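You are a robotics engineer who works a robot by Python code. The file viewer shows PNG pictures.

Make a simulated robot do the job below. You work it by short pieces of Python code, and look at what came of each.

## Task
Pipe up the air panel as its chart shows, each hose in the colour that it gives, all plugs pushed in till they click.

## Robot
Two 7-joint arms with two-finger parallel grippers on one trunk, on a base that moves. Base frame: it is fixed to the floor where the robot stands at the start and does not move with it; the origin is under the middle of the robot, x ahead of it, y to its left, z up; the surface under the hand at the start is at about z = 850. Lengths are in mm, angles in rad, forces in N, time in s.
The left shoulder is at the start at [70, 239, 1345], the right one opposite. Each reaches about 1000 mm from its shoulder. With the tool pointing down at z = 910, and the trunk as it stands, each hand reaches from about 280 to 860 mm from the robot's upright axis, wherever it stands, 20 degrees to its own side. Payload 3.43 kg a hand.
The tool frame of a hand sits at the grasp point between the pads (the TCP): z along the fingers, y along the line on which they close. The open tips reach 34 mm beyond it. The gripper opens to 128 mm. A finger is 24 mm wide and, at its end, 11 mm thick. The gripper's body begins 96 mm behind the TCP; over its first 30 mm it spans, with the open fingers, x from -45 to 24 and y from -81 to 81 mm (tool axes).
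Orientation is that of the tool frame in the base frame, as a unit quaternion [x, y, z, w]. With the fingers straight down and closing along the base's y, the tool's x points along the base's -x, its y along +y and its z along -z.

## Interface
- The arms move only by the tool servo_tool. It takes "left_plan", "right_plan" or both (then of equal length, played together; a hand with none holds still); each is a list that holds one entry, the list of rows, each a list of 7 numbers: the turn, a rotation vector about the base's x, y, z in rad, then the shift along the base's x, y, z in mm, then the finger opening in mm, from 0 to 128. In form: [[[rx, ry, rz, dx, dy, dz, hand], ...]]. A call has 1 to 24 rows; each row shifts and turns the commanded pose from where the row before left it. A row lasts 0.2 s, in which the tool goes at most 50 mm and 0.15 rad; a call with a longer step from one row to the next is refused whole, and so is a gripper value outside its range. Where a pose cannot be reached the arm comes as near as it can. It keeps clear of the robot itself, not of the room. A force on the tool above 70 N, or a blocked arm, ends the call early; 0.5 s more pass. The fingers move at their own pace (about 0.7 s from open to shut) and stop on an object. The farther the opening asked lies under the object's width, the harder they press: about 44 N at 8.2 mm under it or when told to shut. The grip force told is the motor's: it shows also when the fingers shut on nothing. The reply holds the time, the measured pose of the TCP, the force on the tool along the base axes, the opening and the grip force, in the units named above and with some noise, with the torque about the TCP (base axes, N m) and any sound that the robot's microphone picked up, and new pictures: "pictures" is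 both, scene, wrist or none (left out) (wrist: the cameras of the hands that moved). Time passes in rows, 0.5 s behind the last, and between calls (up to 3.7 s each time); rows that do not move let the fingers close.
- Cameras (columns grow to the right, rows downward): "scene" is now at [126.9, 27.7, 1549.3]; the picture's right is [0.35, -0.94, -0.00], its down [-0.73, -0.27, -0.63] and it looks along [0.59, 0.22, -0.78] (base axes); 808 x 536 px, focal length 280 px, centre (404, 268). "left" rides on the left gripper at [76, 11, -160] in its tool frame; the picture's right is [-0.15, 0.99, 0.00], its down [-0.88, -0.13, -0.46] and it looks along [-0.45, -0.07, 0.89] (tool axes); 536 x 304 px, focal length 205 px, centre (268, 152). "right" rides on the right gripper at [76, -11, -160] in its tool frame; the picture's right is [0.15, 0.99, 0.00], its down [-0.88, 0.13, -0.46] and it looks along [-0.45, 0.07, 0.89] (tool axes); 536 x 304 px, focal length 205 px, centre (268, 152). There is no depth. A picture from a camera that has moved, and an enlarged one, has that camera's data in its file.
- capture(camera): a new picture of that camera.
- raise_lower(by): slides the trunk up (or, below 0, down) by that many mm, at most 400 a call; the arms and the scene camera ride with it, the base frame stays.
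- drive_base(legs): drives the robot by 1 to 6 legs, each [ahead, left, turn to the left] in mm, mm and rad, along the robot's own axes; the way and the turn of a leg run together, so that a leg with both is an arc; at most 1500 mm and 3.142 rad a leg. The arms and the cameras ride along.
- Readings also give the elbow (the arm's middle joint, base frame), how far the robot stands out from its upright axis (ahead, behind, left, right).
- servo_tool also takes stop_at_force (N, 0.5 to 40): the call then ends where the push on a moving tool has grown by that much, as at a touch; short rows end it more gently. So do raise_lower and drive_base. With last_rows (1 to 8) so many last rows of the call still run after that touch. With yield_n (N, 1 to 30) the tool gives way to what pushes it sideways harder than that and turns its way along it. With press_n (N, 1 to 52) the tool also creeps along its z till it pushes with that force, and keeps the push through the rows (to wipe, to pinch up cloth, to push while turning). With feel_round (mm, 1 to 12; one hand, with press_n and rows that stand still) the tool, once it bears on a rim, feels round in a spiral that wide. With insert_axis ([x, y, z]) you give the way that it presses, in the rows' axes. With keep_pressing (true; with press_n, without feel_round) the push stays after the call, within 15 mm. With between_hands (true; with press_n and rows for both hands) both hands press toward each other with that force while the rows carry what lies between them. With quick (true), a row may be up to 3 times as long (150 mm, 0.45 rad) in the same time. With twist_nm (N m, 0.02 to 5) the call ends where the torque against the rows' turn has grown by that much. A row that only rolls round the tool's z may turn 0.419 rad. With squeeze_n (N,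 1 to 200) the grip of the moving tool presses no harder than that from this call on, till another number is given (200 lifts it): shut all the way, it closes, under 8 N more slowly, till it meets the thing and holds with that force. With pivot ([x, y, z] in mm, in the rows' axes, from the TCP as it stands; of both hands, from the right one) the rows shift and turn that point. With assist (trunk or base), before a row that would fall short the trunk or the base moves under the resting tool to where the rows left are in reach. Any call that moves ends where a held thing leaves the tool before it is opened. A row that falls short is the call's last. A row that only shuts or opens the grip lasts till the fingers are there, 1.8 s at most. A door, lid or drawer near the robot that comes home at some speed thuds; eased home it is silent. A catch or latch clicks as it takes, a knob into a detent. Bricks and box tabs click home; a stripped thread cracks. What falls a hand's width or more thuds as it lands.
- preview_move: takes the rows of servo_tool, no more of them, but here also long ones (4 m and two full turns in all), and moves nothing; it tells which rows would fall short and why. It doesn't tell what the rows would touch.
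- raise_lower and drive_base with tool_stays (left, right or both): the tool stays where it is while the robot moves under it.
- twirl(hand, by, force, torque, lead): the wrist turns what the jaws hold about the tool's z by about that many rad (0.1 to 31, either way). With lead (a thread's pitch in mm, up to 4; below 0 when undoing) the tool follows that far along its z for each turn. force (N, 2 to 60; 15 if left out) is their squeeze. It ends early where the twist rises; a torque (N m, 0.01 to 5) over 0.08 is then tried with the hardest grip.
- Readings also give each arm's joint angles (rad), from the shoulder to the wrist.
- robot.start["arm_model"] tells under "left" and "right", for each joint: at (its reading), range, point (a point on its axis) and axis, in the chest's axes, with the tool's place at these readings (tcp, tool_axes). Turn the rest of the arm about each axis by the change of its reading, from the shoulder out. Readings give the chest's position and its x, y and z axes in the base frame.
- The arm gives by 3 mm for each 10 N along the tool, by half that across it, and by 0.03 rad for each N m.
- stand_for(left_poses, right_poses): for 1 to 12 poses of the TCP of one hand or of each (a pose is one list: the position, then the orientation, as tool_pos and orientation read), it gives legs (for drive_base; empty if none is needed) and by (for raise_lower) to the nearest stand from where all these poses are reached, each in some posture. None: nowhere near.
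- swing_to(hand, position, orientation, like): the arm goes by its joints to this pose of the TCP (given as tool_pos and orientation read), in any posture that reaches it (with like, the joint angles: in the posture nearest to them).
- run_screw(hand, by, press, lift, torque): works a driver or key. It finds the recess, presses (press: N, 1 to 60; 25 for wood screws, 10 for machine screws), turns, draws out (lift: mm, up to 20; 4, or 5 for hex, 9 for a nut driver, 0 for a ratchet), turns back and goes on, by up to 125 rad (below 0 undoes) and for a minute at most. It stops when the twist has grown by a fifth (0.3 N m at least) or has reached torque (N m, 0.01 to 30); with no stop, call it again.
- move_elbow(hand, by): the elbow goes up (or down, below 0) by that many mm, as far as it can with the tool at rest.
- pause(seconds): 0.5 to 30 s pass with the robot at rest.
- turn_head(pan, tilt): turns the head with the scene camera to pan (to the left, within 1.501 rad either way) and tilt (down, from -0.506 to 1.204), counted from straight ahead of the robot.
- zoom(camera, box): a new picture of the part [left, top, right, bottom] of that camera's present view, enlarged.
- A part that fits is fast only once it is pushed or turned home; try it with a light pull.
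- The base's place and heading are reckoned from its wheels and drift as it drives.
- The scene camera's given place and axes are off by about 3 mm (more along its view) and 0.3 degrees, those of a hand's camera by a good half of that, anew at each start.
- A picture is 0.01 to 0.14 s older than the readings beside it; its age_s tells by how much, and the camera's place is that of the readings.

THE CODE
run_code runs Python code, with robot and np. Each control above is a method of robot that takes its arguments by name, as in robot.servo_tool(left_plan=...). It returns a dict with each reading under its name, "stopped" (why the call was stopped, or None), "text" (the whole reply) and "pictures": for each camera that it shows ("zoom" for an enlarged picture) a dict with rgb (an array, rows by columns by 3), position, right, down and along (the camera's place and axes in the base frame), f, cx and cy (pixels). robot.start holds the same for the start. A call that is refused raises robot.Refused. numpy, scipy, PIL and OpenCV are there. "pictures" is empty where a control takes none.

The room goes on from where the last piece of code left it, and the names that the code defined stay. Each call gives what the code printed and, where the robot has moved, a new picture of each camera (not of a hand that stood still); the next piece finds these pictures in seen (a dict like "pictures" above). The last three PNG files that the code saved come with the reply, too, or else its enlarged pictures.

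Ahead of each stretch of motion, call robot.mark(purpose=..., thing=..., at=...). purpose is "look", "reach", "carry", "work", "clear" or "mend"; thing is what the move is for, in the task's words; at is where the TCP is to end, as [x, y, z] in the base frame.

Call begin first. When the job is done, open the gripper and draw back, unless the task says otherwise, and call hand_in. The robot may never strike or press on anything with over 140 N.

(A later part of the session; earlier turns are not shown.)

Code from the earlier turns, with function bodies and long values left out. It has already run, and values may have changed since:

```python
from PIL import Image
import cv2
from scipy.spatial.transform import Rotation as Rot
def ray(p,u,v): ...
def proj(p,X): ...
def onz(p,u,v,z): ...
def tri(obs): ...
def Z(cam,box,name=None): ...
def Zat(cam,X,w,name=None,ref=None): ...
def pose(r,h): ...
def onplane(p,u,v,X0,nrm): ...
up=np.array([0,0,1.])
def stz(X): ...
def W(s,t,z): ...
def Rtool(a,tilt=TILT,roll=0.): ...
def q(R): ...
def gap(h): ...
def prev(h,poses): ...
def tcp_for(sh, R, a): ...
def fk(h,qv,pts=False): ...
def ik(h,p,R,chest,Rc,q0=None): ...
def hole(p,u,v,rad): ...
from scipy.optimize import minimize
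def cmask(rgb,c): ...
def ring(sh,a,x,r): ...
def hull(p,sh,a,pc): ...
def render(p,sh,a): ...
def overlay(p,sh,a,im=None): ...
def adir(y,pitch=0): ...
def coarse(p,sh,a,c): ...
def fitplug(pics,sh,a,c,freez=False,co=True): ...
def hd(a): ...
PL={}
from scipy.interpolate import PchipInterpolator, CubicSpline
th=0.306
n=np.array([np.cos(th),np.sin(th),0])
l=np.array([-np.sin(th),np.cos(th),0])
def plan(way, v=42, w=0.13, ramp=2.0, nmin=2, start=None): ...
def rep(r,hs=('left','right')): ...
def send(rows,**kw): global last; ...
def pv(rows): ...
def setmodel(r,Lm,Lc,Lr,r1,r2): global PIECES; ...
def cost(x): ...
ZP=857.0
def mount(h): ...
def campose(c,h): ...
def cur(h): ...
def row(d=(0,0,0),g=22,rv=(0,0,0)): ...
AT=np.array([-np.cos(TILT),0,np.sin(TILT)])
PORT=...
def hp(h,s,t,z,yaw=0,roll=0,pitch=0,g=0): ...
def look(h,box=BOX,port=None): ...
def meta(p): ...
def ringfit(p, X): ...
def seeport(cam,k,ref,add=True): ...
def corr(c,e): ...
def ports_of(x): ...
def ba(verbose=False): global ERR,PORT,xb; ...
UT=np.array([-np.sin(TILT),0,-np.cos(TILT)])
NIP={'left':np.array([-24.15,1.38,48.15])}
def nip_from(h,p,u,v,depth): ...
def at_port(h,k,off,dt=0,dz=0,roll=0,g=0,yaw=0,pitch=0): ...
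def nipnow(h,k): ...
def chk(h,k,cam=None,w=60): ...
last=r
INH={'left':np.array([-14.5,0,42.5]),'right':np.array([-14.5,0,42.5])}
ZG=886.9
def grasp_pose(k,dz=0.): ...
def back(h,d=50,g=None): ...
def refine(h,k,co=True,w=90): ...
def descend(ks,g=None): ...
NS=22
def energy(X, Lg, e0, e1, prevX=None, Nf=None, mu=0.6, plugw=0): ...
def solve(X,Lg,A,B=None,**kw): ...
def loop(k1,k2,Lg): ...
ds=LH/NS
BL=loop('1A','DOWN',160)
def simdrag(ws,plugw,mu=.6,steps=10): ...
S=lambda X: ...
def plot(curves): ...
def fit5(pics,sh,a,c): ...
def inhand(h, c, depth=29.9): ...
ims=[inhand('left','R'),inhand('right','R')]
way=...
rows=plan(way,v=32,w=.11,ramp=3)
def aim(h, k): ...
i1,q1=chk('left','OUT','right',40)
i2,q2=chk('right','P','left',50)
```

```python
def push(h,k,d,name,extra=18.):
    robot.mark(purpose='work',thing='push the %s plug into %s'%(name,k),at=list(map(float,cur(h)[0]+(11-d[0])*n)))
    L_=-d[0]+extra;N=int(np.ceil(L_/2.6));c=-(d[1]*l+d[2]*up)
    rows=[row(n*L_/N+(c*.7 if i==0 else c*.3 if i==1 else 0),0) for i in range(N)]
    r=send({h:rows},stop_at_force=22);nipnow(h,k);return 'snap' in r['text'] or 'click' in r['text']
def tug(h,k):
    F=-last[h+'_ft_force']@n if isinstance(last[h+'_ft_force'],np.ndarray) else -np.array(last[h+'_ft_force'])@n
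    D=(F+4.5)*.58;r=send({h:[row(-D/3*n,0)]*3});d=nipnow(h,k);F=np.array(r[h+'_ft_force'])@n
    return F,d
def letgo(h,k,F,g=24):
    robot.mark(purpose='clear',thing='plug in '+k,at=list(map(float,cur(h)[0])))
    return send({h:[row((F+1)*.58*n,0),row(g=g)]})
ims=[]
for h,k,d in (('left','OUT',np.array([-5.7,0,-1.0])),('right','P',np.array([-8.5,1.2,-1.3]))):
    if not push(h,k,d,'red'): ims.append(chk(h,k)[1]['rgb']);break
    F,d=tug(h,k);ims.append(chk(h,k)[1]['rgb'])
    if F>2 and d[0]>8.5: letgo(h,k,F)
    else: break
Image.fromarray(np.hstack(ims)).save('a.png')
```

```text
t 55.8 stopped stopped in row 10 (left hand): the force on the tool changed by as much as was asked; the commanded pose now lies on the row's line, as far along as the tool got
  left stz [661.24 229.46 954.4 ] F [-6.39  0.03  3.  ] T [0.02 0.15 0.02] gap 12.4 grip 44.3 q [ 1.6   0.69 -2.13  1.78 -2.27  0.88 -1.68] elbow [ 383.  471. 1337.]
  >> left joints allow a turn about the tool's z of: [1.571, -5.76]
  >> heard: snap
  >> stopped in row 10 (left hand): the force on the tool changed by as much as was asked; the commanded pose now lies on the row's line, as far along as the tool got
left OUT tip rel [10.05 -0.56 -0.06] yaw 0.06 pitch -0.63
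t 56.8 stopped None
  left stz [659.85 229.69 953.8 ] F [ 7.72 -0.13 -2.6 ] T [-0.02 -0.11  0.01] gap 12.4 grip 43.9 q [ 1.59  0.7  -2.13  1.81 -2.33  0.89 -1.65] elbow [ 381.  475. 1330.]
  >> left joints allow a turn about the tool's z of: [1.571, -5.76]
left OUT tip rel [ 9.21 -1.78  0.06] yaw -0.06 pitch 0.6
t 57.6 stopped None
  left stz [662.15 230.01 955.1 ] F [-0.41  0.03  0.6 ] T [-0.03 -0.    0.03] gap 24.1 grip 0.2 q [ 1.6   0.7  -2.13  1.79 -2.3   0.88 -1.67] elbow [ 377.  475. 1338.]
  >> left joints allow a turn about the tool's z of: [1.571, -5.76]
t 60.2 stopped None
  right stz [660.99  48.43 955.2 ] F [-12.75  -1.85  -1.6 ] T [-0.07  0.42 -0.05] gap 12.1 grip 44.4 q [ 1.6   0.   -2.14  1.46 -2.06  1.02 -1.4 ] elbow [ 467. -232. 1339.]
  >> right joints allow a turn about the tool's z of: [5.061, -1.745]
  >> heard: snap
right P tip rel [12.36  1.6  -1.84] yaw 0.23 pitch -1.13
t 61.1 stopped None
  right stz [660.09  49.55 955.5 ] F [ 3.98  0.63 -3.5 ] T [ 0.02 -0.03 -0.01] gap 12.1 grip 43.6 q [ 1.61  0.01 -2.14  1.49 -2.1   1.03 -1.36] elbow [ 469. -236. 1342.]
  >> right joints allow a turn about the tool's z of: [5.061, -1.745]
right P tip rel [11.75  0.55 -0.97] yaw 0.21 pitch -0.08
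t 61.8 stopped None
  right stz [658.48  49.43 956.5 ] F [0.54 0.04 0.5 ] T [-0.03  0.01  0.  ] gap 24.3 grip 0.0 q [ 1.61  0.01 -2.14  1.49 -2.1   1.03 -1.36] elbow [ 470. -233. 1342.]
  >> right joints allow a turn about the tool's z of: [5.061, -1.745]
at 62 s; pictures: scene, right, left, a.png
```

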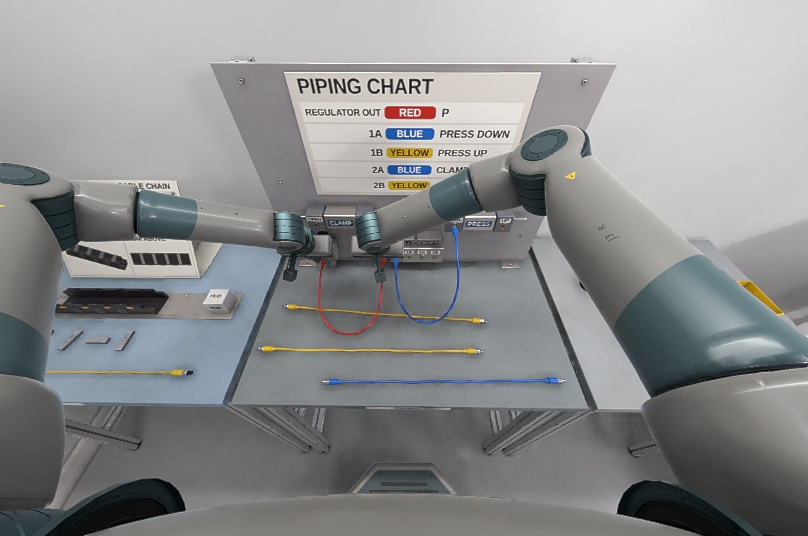

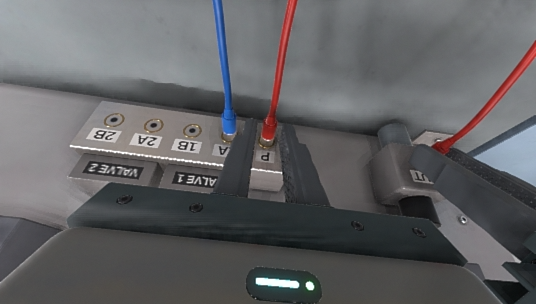

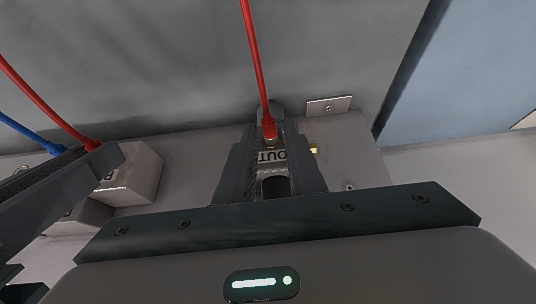

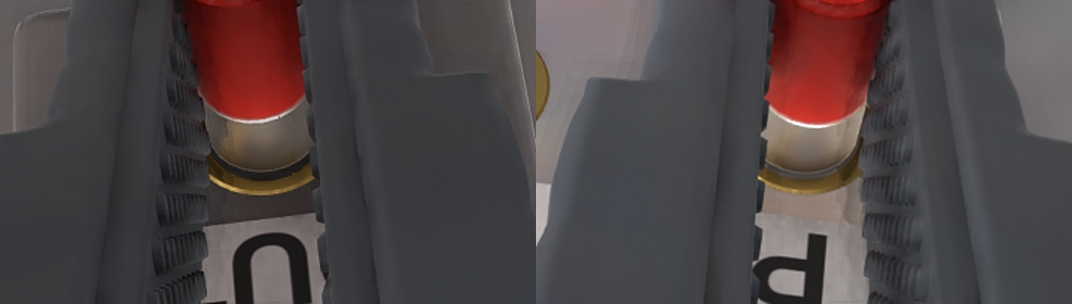

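```python
Image.fromarray(np.hstack([chk('left','OUT')[1]['rgb'],chk('right','P')[1]['rgb']])).save('b.png')
ref=robot.capture(camera='scene')['pictures']['scene']
for k in ['Y1_l','Y1_r','Y2_l','Y2_r','B2_l','B2_r']:
    sh,a=PL[k];sh=sh.copy();sh[2]=ZP;p=corr(Zat('scene',sh-20*a,50,ref=ref),ERR['scene']);PL[k]=fitplug([p],sh,a,k[0]);print(k,stz(PL[k][0]),round(hd(PL[k][1]),1))
RL_=loop('OUT','P',160);print('red apex',stz(RL_[np.argmin(RL_@n)]))
def boxes(g):
    G=g/2
    return [((-24,24),(-62,62),(-176,-96)),((-45,-24),(-25,25),(-165,-115)),((-35,35),(-35,35),(-270,-176)),((24,70),(-20,20),(-195,-160)),((60,95),(-28,28),(-185,-150)),
            ((-12,12),(G,G+11),(0,35)),((-12,12),(-G-11,-G),(0,35)),((-14,14),(G,G+18),(-96,0)),((-14,14),(-G-18,-G),(-96,0))]
def dense(X,k=4):
    u=np.linspace(0,len(X)-1,k*(len(X)-1)+1);return np.c_[tuple(np.interp(u,np.arange(len(X)),X[:,i]) for i in range(3))]
def clear(p,R,X,g=24):
    Y=(dense(X)-p)@R;best=1e9
    for b in boxes(g):
        b=np.array(b,float);d=np.maximum(b[:,0]-Y,Y-b[:,1]);sd=np.linalg.norm(np.maximum(d,0),axis=1)+np.minimum(d.max(1),0);best=min(best,sd.min())
    return round(best-3)
for k in ['Y1_l','Y1_r','Y2_l','Y2_r','B2_l','B2_r']: print(k,'clear of blue',clear(*grasp_pose(k),BL),'red',clear(*grasp_pose(k),RL_))
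def simdrag(kh,ko,ws,plugw,mu=.6,steps=10):
    A0=PL[kh];B0=PL[ko];u=np.linspace(0,1,NS+1)[:,None]
    X=(A0[0]-42*A0[1])*(1-u)+(B0[0]-42*B0[1])*u;X[:,2]=853
    ws=[(*stz(A0[0]),hd(A0[1]))]+ws;out=[];Nf=np.full(NS+1,ds);Nf[-1]+=plugw
    for a_,b_ in zip(ws[:-1],ws[1:]):
        for t_ in np.linspace(0,1,steps+1)[1:]:
            w_=np.array(a_)*(1-t_)+np.array(b_)*t_
            X=solve(X,160,(W(*w_[:3]),adir(th+np.radians(w_[3]))),prevX=X.copy(),Nf=Nf,mu=mu,plugw=plugw);Nf=100*np.maximum(853-X[:,2],0)
        out.append(X.copy())
    return out
ims=[]
for j,ws in enumerate([[(470,320,895,80),(385,240,925,70),(370,90,970,55),(450,-10,990,25),(600,-29,950,0)],[(470,300,890,85),(400,200,910,90),(380,80,930,90),(400,-10,980,55),(560,-29,960,10)]]):
    cs=[(BL,(0,0,255)),(RL_,(255,0,0))]
    for pw,c in ((150,(200,160,0)),(500,(240,220,140))):
        for X in simdrag('Y1_l','Y1_r',ws,pw):
            cs.append((X,c));a=X[-1]-X[-2];a[2]=0;a/=np.linalg.norm(a);PL['x']=(X[-1]+42*a,a)
            print(j,pw,stz(PL['x'][0]).round(),round(hd(a)),'dmin',np.linalg.norm(X[:,None]-BL[None],axis=2).min().round(),'hand clear',clear(*grasp_pose('x'),BL))
    ims.append(plot(cs))
Image.fromarray(np.vstack(ims)).resize((1050,900)).save('a.png')
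```

```text
Y1_l [553.54 335.05 857.  ] 85.9
Y1_r [ 510.94 -241.02  857.  ] -94.1
Y2_l [420.59 363.53 857.  ] 90.0
Y2_r [ 420.28 -213.96  857.  ] -90.0
B2_l [337.17 175.33 857.  ] 91.1
B2_r [ 346.82 -402.22  857.  ] -89.3
red apex [467.17 140.78 852.61]
Y1_l clear of blue 144 red 30
Y1_r clear of blue -25 red 118
Y2_l clear of blue 208 red 92
Y2_r clear of blue 4 red 137
B2_l clear of blue 131 red 100
B2_r clear of blue 129 red 313
0 150 [ 509. -249.  852.] -96 dmin 46.0 hand clear -26
0 150 [ 564. -271.  852.] -62 dmin 61.0 hand clear -25
0 150 [ 611. -256.  852.] -21 dmin 122.0 hand clear 0
0 150 [ 617. -249.  852.] -11 dmin 110.0 hand clear 11
0 150 [ 606. -290.  852.] -20 dmin 38.0 hand clear 35
0 500 [ 507. -244.  849.] -99 dmin 46.0 hand clear -26
0 500 [ 548. -271.  849.] -70 dmin 59.0 hand clear -25
0 500 [ 585. -247.  850.] -18 dmin 127.0 hand clear 3
0 500 [ 588. -239.  850.] -9 dmin 110.0 hand clear 10
0 500 [ 589. -234.  850.] -2 dmin 41.0 hand clear 15
1 150 [ 511. -268.  852.] -96 dmin 46.0 hand clear -22
1 150 [ 574. -338.  852.] -69 dmin 55.0 hand clear -13
1 150 [ 642. -388.  852.] -42 dmin 85.0 hand clear 73
1 150 [ 657. -385.  852.] -31 dmin 121.0 hand clear 99
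1 150 [ 660. -381.  852.] -25 dmin 31.0 hand clear 105
1 500 [ 502. -257.  849.] -103 dmin 46.0 hand clear -27
1 500 [ 500. -307.  849.] -113 dmin 43.0 hand clear -15
1 500 [ 511. -367.  849.] -122 dmin 34.0 hand clear 39
1 500 [ 632. -387.  850.] -31 dmin 121.0 hand clear 102
1 500 [ 634. -383.  850.] -25 dmin 34.0 hand clear 108
at 62 s; pictures: b.png, a.png
```

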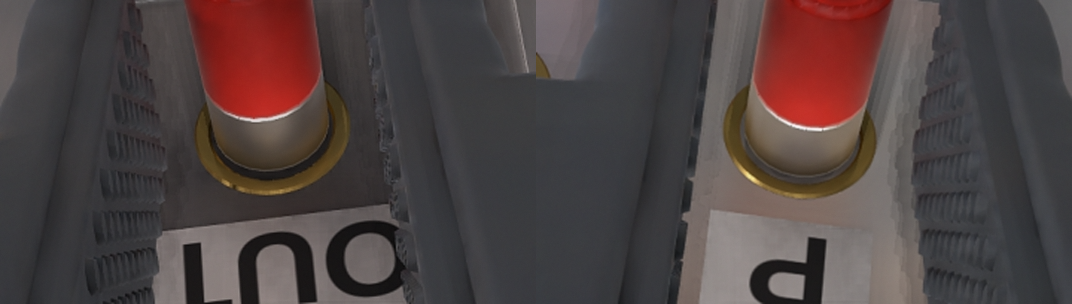

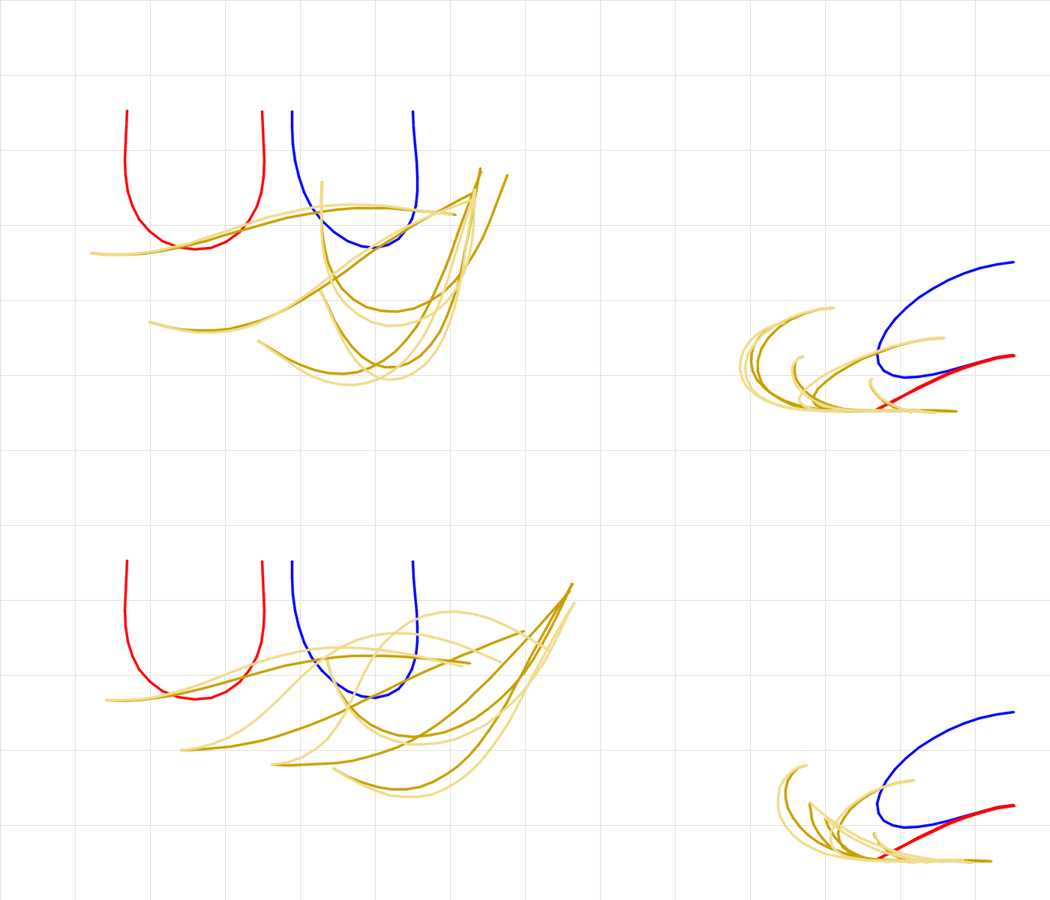

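```python
def simfull(kh,ko,ws,plugw,mu=.6,steps=6):
    A0=PL[kh];B0=PL[ko];u=np.linspace(0,1,NS+1)[:,None]
    X=(A0[0]-42*A0[1])*(1-u)+(B0[0]-42*B0[1])*u;X[:,2]=853
    ws=np.array([(*stz(A0[0]),hd(A0[1]))]+ws,float);T=np.r_[0,np.cumsum(np.linalg.norm(np.diff(ws[:,:3],axis=0),axis=1))]
    out=[];Nf=np.full(NS+1,ds);Nf[-1]+=plugw
    for w_ in PchipInterpolator(T,ws)(np.linspace(0,T[-1],steps*len(ws)))[1:]:
        X=solve(X,160,(W(*w_[:3]),adir(th+np.radians(w_[3]))),prevX=X.copy(),Nf=Nf,mu=mu,plugw=plugw);Nf=100*np.maximum(853-X[:,2],0);out.append(X.copy())
    return out
cands=[[(470,320,895,80),(390,235,935,75),(375,85,1000,66),(440,-25,1050,42),(560,-45,1010,12)],
       [(475,320,895,82),(400,225,945,80),(390,80,1020,75),(450,-30,1060,50),(560,-50,1020,15)]]
for ws in cands:
    for pw in (150,500):
        o=simfull('Y1_l','Y1_r',ws,pw);hs=[];db=[]
        for X in o:
            s=S(dense(X));m=(abs(s[:,0]-420)<8)|(abs(s[:,0]-342)<8);hs.append(round(s[m,2].min()-853) if m.any() else '-');db.append(np.linalg.norm(dense(X)[:,None]-dense(BL)[None],axis=2).min())
        a=X[-1]-X[-2];a[2]=0;a/=np.linalg.norm(a);PL['x']=(X[-1]+42*a,a)
        print(pw,stz(PL['x'][0]).round(),round(hd(a)),'hand clear',clear(*grasp_pose('x'),BL),'blue',round(min(db)),hs)
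```

```text
150 [ 629. -249.  852.] -7 hand clear 16 blue 45 ['-', '-', '-', '-', '-', '-', '-', 22, 11, 6, 4, 3, 2, 1, 2, 2, 1, 1, 1, 2, 2, 3, 3, 3, 3, 4, 4, 4, 4, 4, 3, 3, 3, 3, 3]
500 [ 602. -253.  850.] -10 hand clear 20 blue 45 ['-', '-', '-', '-', '-', '-', '-', 31, 22, 19, 15, 10, 3, 1, 0, 0, 0, 0, 0, 0, 0, 0, 0, 0, 0, 0, 0, 0, 0, 0, 0, 1, 1, 1, 1]
150 [ 640. -269.  852.] -7 hand clear 34 blue 44 ['-', '-', '-', '-', '-', '-', '-', 43, 25, 16, 11, 8, 8, 7, 6, 7, 7, 7, 7, 7, 9, 8, 9, 10, 10, 10, 11, 11, 11, 10, 9, 9, 8, 8, 7]
500 [ 620. -290.  850.] -13 hand clear 45 blue 44 ['-', '-', '-', '-', '-', '-', '-', 51, 39, 34, 31, 30, 28, 27, 21, 16, 9, 7, 7, 6, 5, 5, 6, 6, 7, 6, 6, 6, 6, 6, 6, 5, 6, 5, 4]
at 62 s; pictures: none, as the robot has not moved
```

```python
def withplugs(X,k1,k2): return np.vstack([PORT[k1],PORT[k1]-21*n,X,PORT[k2]-21*n,PORT[k2]])
LOOPS={'blue1':withplugs(BL,'1A','DOWN'),'red':withplugs(RL_,'OUT','P')}
def trace(rows):
    out={}
    for h,rr in rows.items():
        p,R=cur(h);o=[]
        for x in rr:
            p=p+x[3:6];R=Rot.from_rotvec(x[:3]).as_matrix()@R;o.append((p,R,x[6]))
        out[h]=o
    return out
def pathclear(rows):
    for h,o in trace(rows).items():
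        for k,X in LOOPS.items(): print(h,k,[min(clear(p,R,X,g_),99) for p,R,g_ in o])
pL,RL=grasp_pose('Y1_l',40)
way={'left':[back('left',45),hp('left',600,295,965,40,g=28),hp('left',560,328,930,76,g=28),(pL,RL,28)],
     'right':[back('right',45),hp('right',580,-20,1050,-4,g=28),hp('right',555,-180,1075,-10,g=28),hp('right',590,-300,985,-15,g=28)]}
rows=plan(way,v=38,w=.125);pathclear(rows);ok=pv(rows)
```

```text
left blue1 [99, 99, 99, 99, 99, 99, 99, 99, 99, 99, 99, 99, 99, 99, 99, 99, 99, 99]
left red [9, 32, 35, 36, 37, 39, 43, 48, 52, 54, 56, 59, 58, 55, 54, 52, 50, 49]
right blue1 [14, 33, 54, 73, 93, 99, 99, 99, 86, 64, 50, 50, 49, 48, 58, 76, 92, 96]
right red [10, 31, 53, 73, 92, 99, 99, 99, 99, 99, 99, 99, 99, 99, 99, 99, 99, 99]
18 rows: every row is in reach
at 62 s; pictures: scene
```

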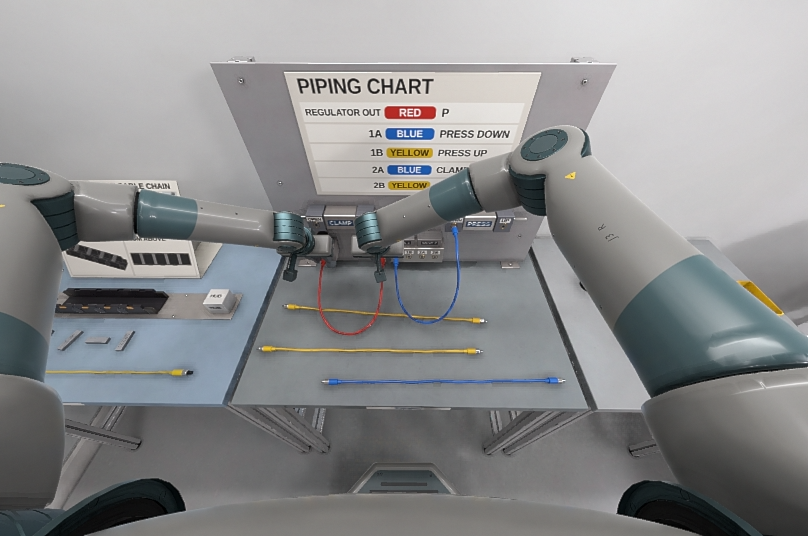

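```python
robot.mark(purpose='reach',thing='left plug of the far yellow hose',at=list(map(float,grasp_pose('Y1_l')[0])))
r=send(rows)
im1=refine('left','Y1_l')
ov=Z('scene',[270,215,570,400],'b.png')
descend({'left':'Y1_l'})
im2=refine('left','Y1_l');P_,R_=cur('left');print(R_.T@(PL['Y1_l'][0]-P_));Image.fromarray(np.hstack([im1,im2])).save('a.png')
```

```text
t 66.6 stopped None
  left stz [550.94 301.23 926.4 ] F [-0.28 -0.54  0.3 ] T [-0.01  0.    0.  ] gap 28.0 grip 0.1 q [ 1.44  0.63 -1.97  1.75 -2.01  1.6  -0.41] elbow [ 395.  448. 1284.]
  right stz [ 555.74 -295.02 1012.  ] F [ 0.2  -0.69 -0.2 ] T [-0.02  0.02  0.01] gap 28.0 grip 0.1 q [ 1.74  0.81 -2.2   2.19 -2.34  1.21 -1.24] elbow [ 356. -550. 1378.]
  >> left joints allow a turn about the tool's z of: [2.618, -3.665]
  >> right joints allow a turn about the tool's z of: [5.411, -1.92]
Y1_l [551.31 334.12 857.  ] 85.7 was [553.54 335.05 857.  ] 85.9
t 68.0 stopped None
  left stz [550.49 301.47 884.9 ] F [ 0.11 -0.98 -0.7 ] T [0.03 0.03 0.  ] gap 28.0 grip 0.1 q [ 1.38  0.61 -1.98  1.68 -2.05  1.55 -0.41] elbow [ 393.  438. 1263.]
  >> left joints allow a turn about the tool's z of: [2.618, -3.84]
left z 887.4 plug in tool [-12.89  -0.95  42.47]
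Y1_l [550.4  336.22 857.  ] 85.7 was [552.51 334.03 857.  ] 85.7
[-14.65   0.11  43.48]
at 68 s; pictures: scene, right, left, b.png, a.png
```

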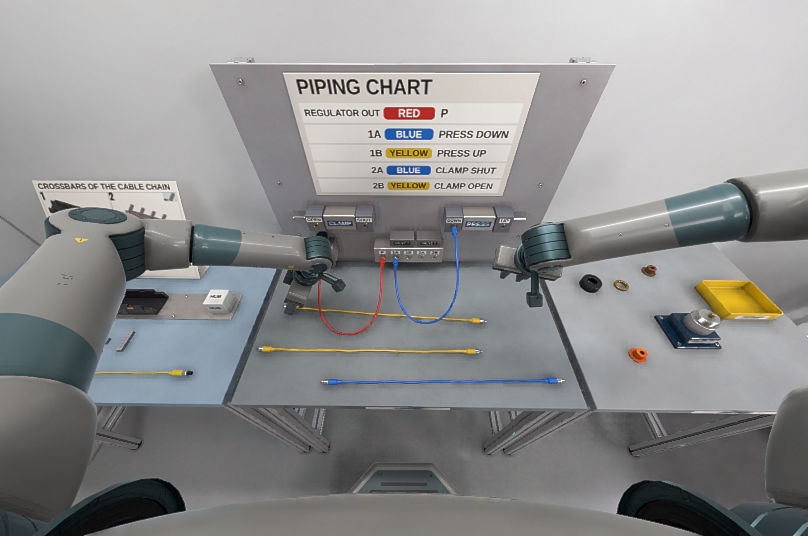

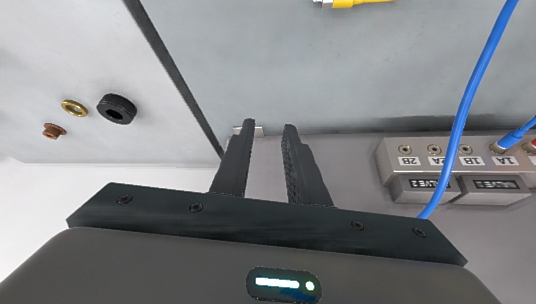

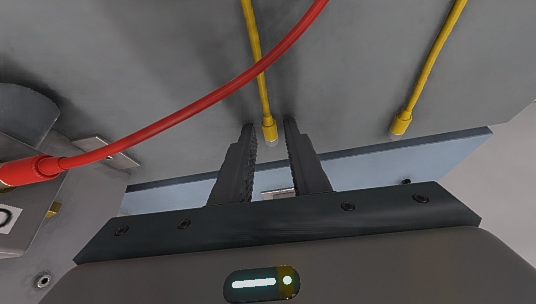

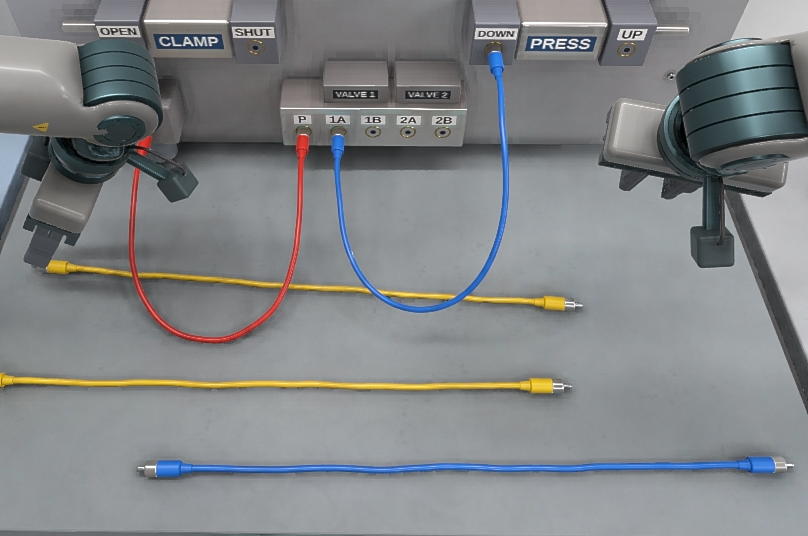

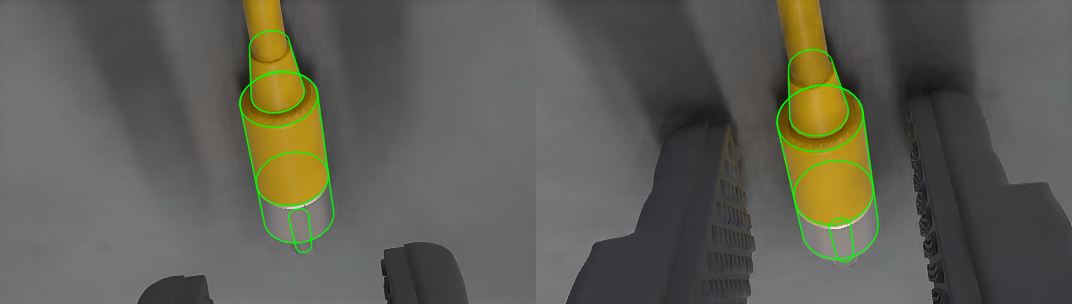

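```python
r=send({'left':[row(g=0)]})
DEP={'left':np.mean([cur('left')[0][2],r['left_tool_pos'][2],886.2])-857};print(DEP)
Image.fromarray(inhand('left','Y',DEP['left'])).save('a.png')
ws=[(475,322,890,82),(400,228,945,80),(390,80,1020,75),(450,-30,1060,50),(560,-45,1020,15)]
way={'left':[hp('left',*w) for w in ws]}
rows=plan(way,v=32,w=.11);pathclear(rows)
if pv(rows):
    robot.mark(purpose='carry',thing='yellow hose: draw it out from under the loops, towards 1B',at=list(map(float,way['left'][-1][0])))
    r=send(rows);ov=Z('scene',[270,215,570,415],'b.png')
```

```text
t 68.6 stopped None
  left stz [550.27 301.12 884.7 ] F [-0.26  0.19  0.2 ] T [-0.03 -0.01 -0.02] gap 12.4 grip 43.8 q [ 1.38  0.61 -1.99  1.69 -2.05  1.55 -0.42] elbow [ 393.  438. 1263.]
  >> left joints allow a turn about the tool's z of: [2.618, -3.84]
{'left': np.float64(28.669405589464418)}
left in hand [-0.76 -0.09 -0.08] NIP [-22.08   1.02  45.85] axial 42.0
left blue1 [99, 99, 99, 99, 99, 99, 99, 99, 99, 99, 99, 99, 99, 99, 99, 99, 99, 99, 99, 99, 97, 91, 86, 84]
left red [35, 45, 58, 70, 81, 88, 96, 99, 99, 99, 99, 99, 99, 99, 99, 99, 99, 99, 99, 99, 99, 99, 99, 99]
24 rows: every row is in reach
t 73.8 stopped None
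  left stz [ 529.19  -52.77 1048.3 ] F [0.69 0.52 0.6 ] T [ 0.   -0.02  0.  ] gap 12.4 grip 43.8 q [ 1.76  0.06 -2.03  1.96 -2.01  1.4  -0.88] elbow [ 464.  215. 1409.]
  >> left joints allow a turn about the tool's z of: [2.269, -4.363]
at 74 s; pictures: scene, left, a.png, b.png
```

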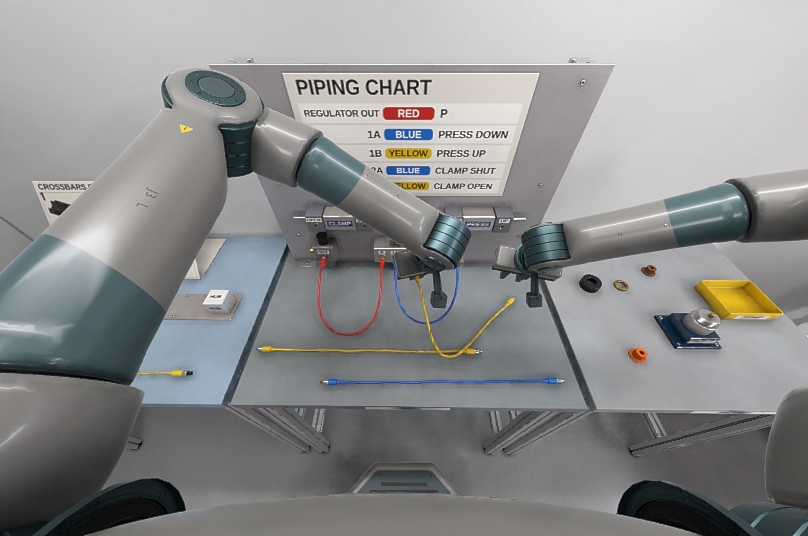

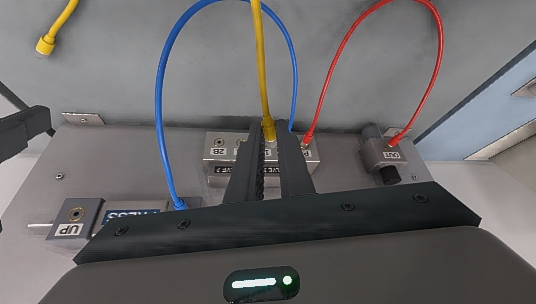

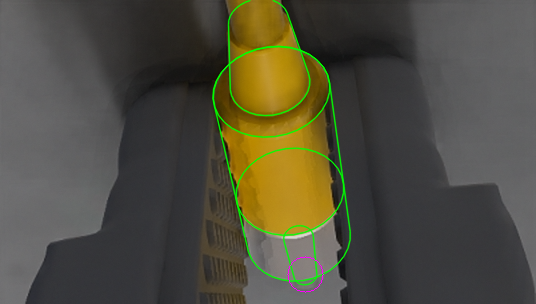

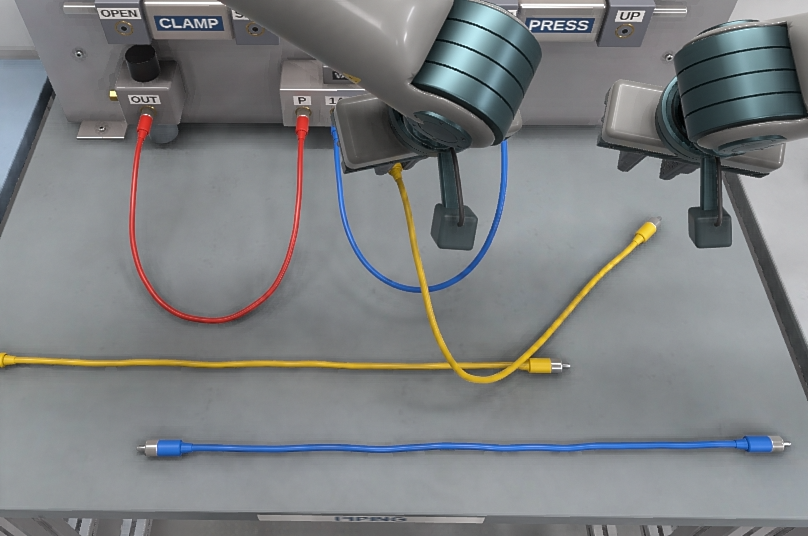

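```python
X=onz(corr(ov,ERR['scene']),647,231,857);a0=adir(th+np.radians(-42));print(stz(X))
ps=corr(Zat('scene',X,40),ERR['scene']);s_s,a_s=fitplug([ps],X+21*a0,a0,'Y');print(stz(s_s),hd(a_s))
PL['Y1_r']=(s_s,a_s);im=refine('right','Y1_r',w=70)
Image.fromarray(np.hstack([overlay(ps,s_s,a_s)[116:420,136:672],im])).save('a.png')
way={'right':[(*grasp_pose('Y1_r',35),28),(*grasp_pose('Y1_r',12),28),(*grasp_pose('Y1_r'),28)]}
rows=plan(way,v=24,w=.1,ramp=2.5);pathclear(rows);ok=pv(rows)
```

```text
[ 580.3  -337.07  857.  ]
[ 592.49 -349.67  857.  ] -46.417680320232414
Y1_r [ 593.94 -350.57  857.  ] -46.5 was [ 592.49 -349.67  857.  ] -46.4
right blue1 [95, 90, 83, 77, 74, 69, 54, 48, 46, 45]
right red [99, 99, 99, 99, 99, 99, 99, 99, 99, 99]
10 rows: every row is in reach
at 74 s; pictures: scene, a.png
```

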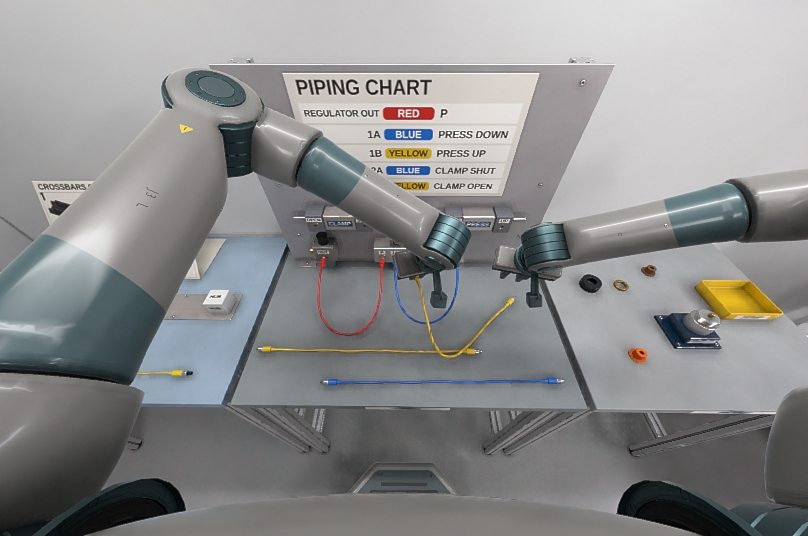

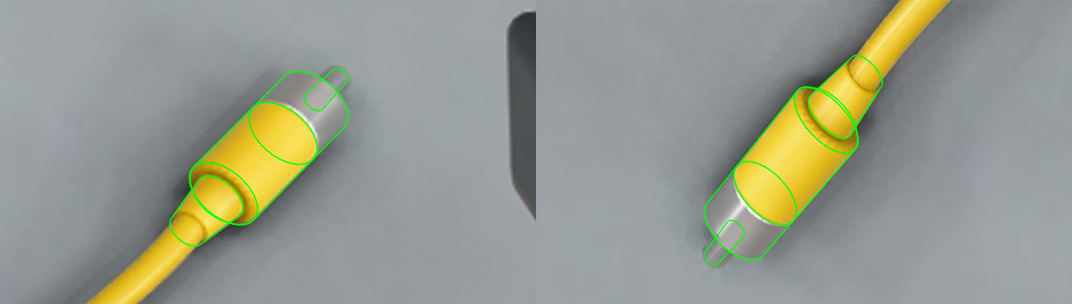

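```python
robot.mark(purpose='reach',thing='right plug of the yellow hose',at=list(map(float,way['right'][-1][0])))
r=send(rows);im=refine('right','Y1_r');P_,R_=cur('right');e=R_.T@(PL['Y1_r'][0]-P_);print(P_[2],e)
def grip(hs,c):
    z0={h:[cur(h)[0][2],last[h+'_tool_pos'][2]] for h in hs}
    r=send({h:[row(g=0)] for h in hs});o=[]
    for h in hs:
        zz=z0[h]+[cur(h)[0][2],r[h+'_tool_pos'][2],ZG];DEP[h]=np.mean(zz)-857;print(h,np.array(zz));o.append(inhand(h,c,DEP[h]))
    return o
if abs(e[1])<3 and abs(e@AT-33.5)<3 and abs(P_[2]-ZG)<2:
    o=grip(['right'],'Y');o.append(inhand('left','Y',DEP['left']));Image.fromarray(np.hstack([im]+o)).save('a.png')
    way={'left':[hp('left',600,-38,990,8),at_port('left','1B',35,dz=10),at_port('left','1B',6)],
         'right':[hp('right',600,-335,950,-30),at_port('right','UP',40,dz=-5,dt=-4,yaw=-3),at_port('right','UP',6)]}
    rows=plan(way,v=30,w=.11,ramp=3);pathclear(rows);ok=pv(rows)
```

```text
t 76.2 stopped None
  right stz [ 570.04 -327.12  887.6 ] F [-0.48  0.47  0.5 ] T [0.   0.01 0.03] gap 28.0 grip 0.1 q [ 1.47  0.67 -2.16  1.89 -2.34  1.32 -0.8 ] elbow [ 391. -503. 1286.]
  >> right joints allow a turn about the tool's z of: [4.538, -2.443]
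Y1_r [ 595.78 -351.44  857.  ] -46.0 was [ 593.61 -351.82  857.  ] -46.5
887.9724719404463 [-13.98  -0.85  43.77]
t 76.8 stopped None
  right stz [ 569.48 -328.2   886.1 ] F [ 0.14 -0.57  0.8 ] T [-0.01 -0.03 -0.01] gap 12.1 grip 44.2 q [ 1.47  0.67 -2.16  1.88 -2.34  1.32 -0.8 ] elbow [ 391. -503. 1286.]
  >> right joints allow a turn about the tool's z of: [4.538, -2.443]
right [887.97 887.6  887.26 886.1  886.9 ]
right in hand [0.29 0.48 0.07] NIP [-22.24   1.77  47.67] axial 43.1
left in hand [-0.81 -0.14  0.07] NIP [-22.03   1.14  45.82] axial 42.0
left blue1 [86, 85, 85, 87, 75, 62, 48, 36, 28, 27, 27, 27]
left red [99, 99, 99, 99, 99, 91, 80, 71, 66, 66, 64, 64]
right blue1 [49, 57, 66, 74, 81, 94, 99, 99, 99, 99, 99, 99]
right red [99, 99, 99, 99, 99, 99, 99, 99, 99, 99, 99, 99]
12 rows: every row is in reach
at 77 s; pictures: scene, right, a.png
```

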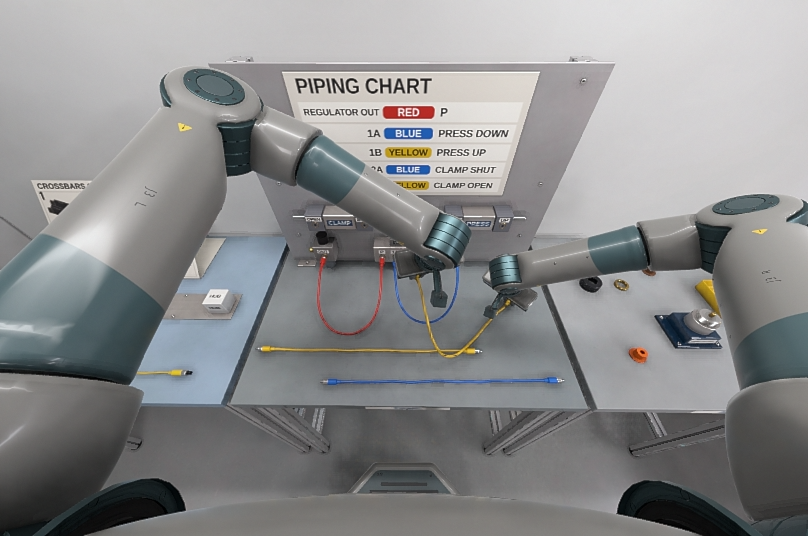

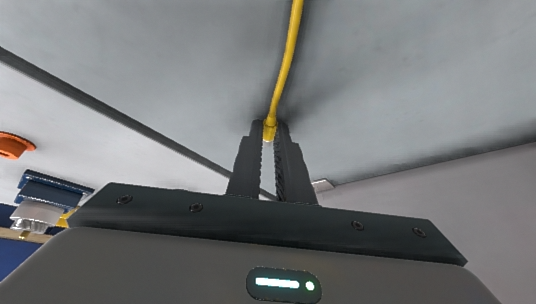

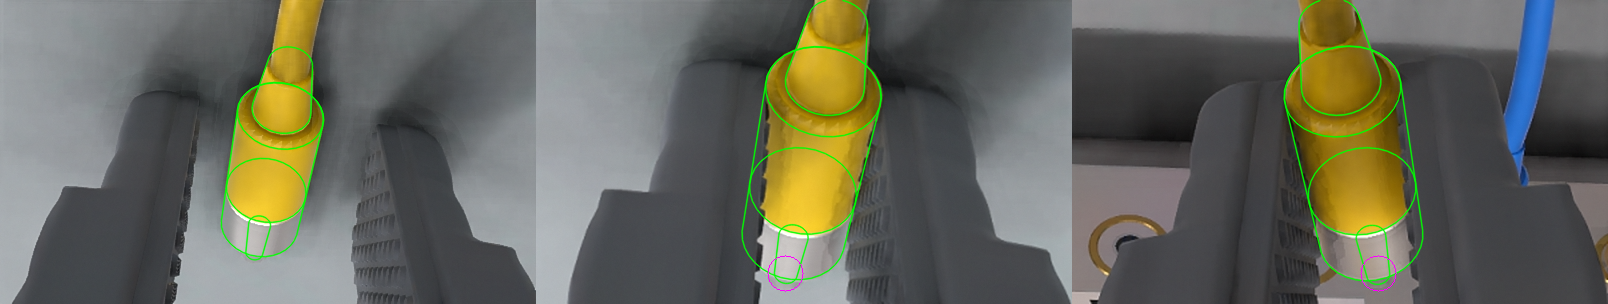

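```python
robot.mark(purpose='carry',thing='yellow hose to 1B and PRESS UP',at=list(map(float,way['left'][-1][0])))
r=send(rows)
dL,i1=aim('left','1B');dR,i2=aim('right','UP');Image.fromarray(np.hstack([i1,i2])).save('a.png')
i1,q1=chk('left','1B','right',40);Image.fromarray(np.hstack([i1,q1['rgb']])).save('b.png')
ov=Z('scene',[270,200,570,400],'c.png')
```

```text
t 79.9 stopped None
  left stz [640.31 -31.66 953.3 ] F [-0.03 -0.1  -0.9 ] T [ 0.    0.04 -0.04] gap 12.4 grip 44.2 q [ 1.61  0.13 -2.15  1.65 -2.19  1.04 -1.31] elbow [ 464.  248. 1345.]
  right stz [ 642.27 -285.02 1079.9 ] F [-0.32 -0.   -0.6 ] T [-0.03 -0.01 -0.04] gap 12.1 grip 44.3 q [ 1.87  0.8  -2.15  1.98 -2.1   0.99 -1.73] elbow [ 351. -546. 1420.]
  >> left joints allow a turn about the tool's z of: [1.92, -5.061]
  >> right joints allow a turn about the tool's z of: [5.76, -1.396]
left 1B tip rel seen hole [-8.44 -1.48 -0.58] | rel model [-8.44 -3.08 -1.18]
right UP tip rel seen hole [-6.25  3.38 -0.7 ] | rel model [-6.25  3.58  0.9 ]
at 80 s; pictures: scene, right, left, a.png, b.png, c.png
```

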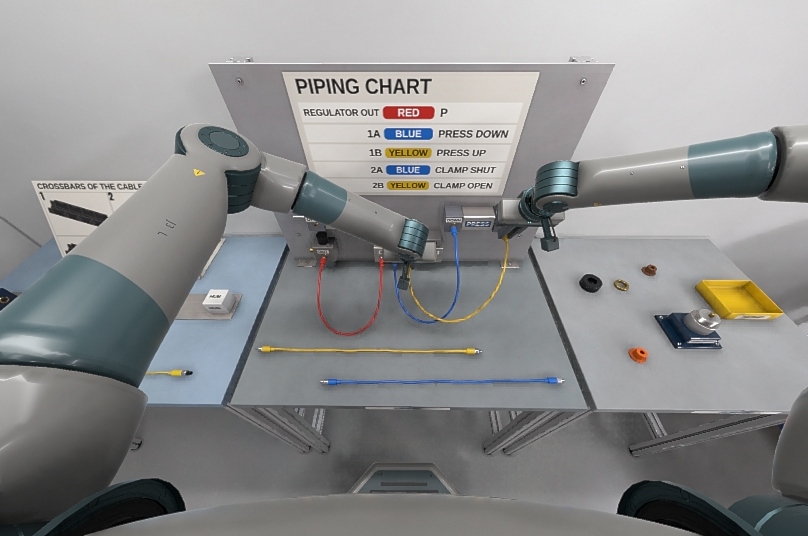

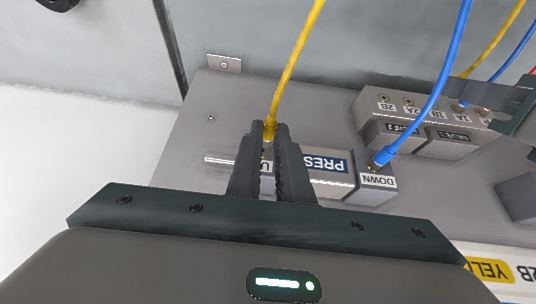

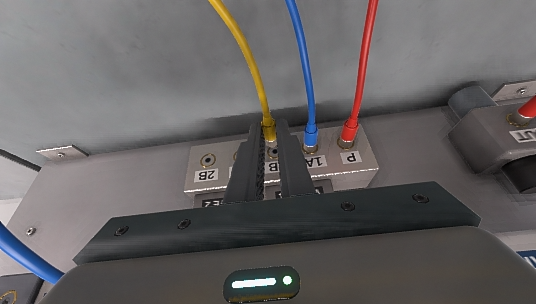

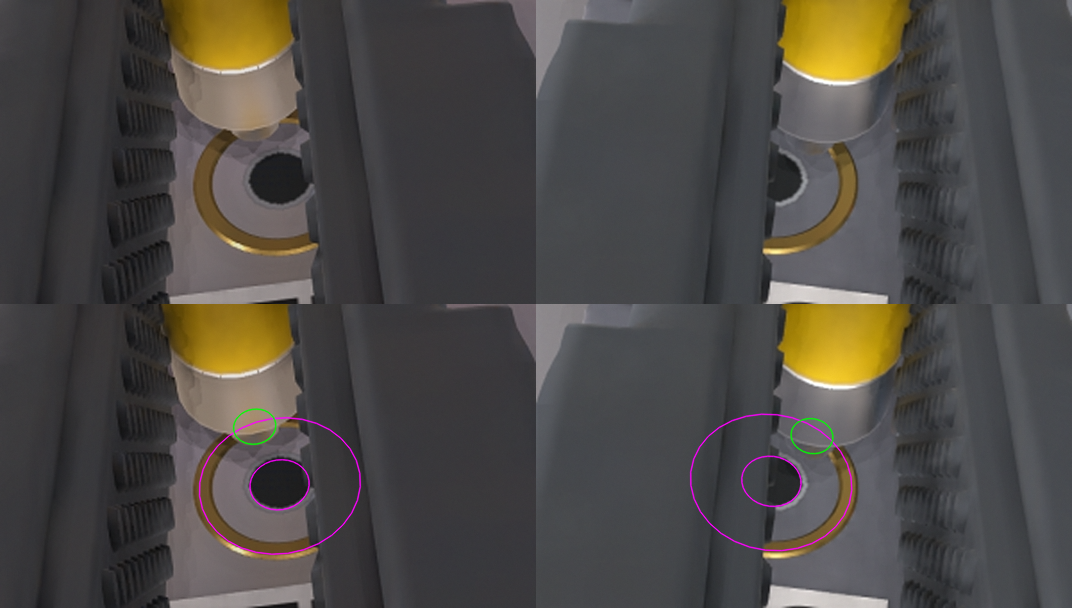

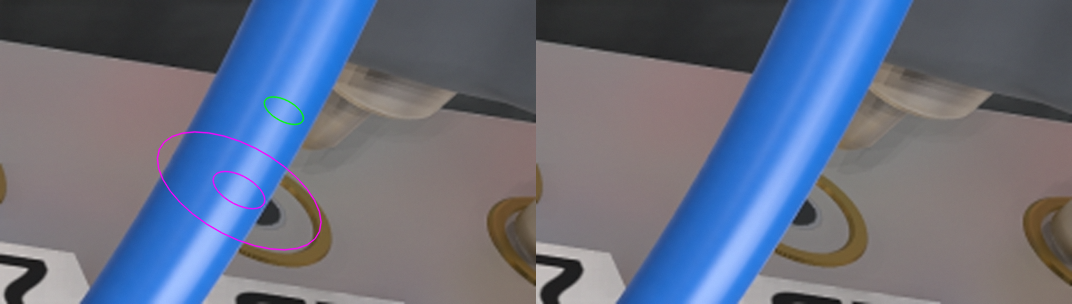

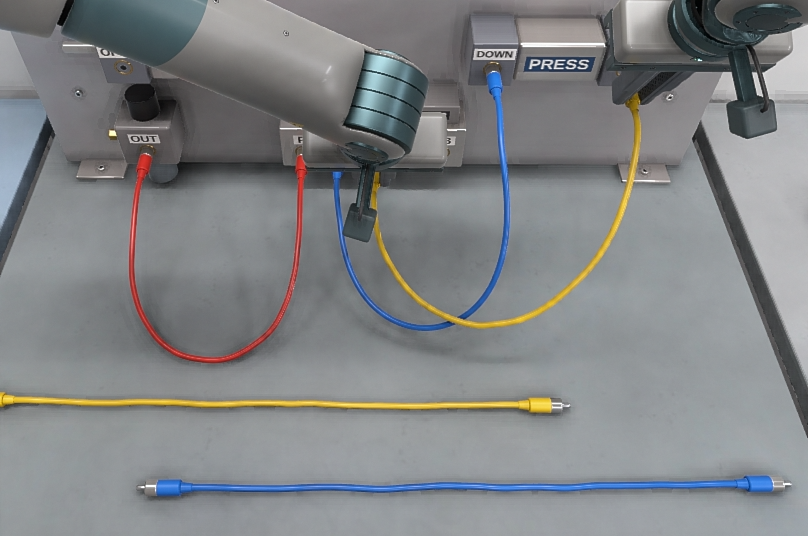

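```python
last=robot.pause(seconds=0.5);rep(last)
dL,i1=aim('left','1B');dR,i2=aim('right','UP');Image.fromarray(np.hstack([i1,i2])).save('a.png')
```

```text
t 80.4 stopped None
  left stz [640.5  -31.72 953.2 ] F [0.16 0.16 0.  ] T [ 0.    0.01 -0.01] gap 12.4 grip 44.1 q [ 1.61  0.13 -2.15  1.65 -2.19  1.04 -1.31] elbow [ 463.  249. 1344.]
  right stz [ 642.15 -285.09 1079.8 ] F [ 0.1  -0.03 -1.1 ] T [ 0.01  0.02 -0.03] gap 12.1 grip 43.9 q [ 1.87  0.8  -2.15  1.98 -2.1   0.99 -1.73] elbow [ 351. -546. 1420.]
left 1B tip rel seen hole [-8.27 -1.48 -0.71] | rel model [-8.27 -3.08 -1.31]
right UP tip rel seen hole [-6.39  3.29 -0.82] | rel model [-6.39  3.49  0.78]
at 80 s; pictures: scene, a.png
```

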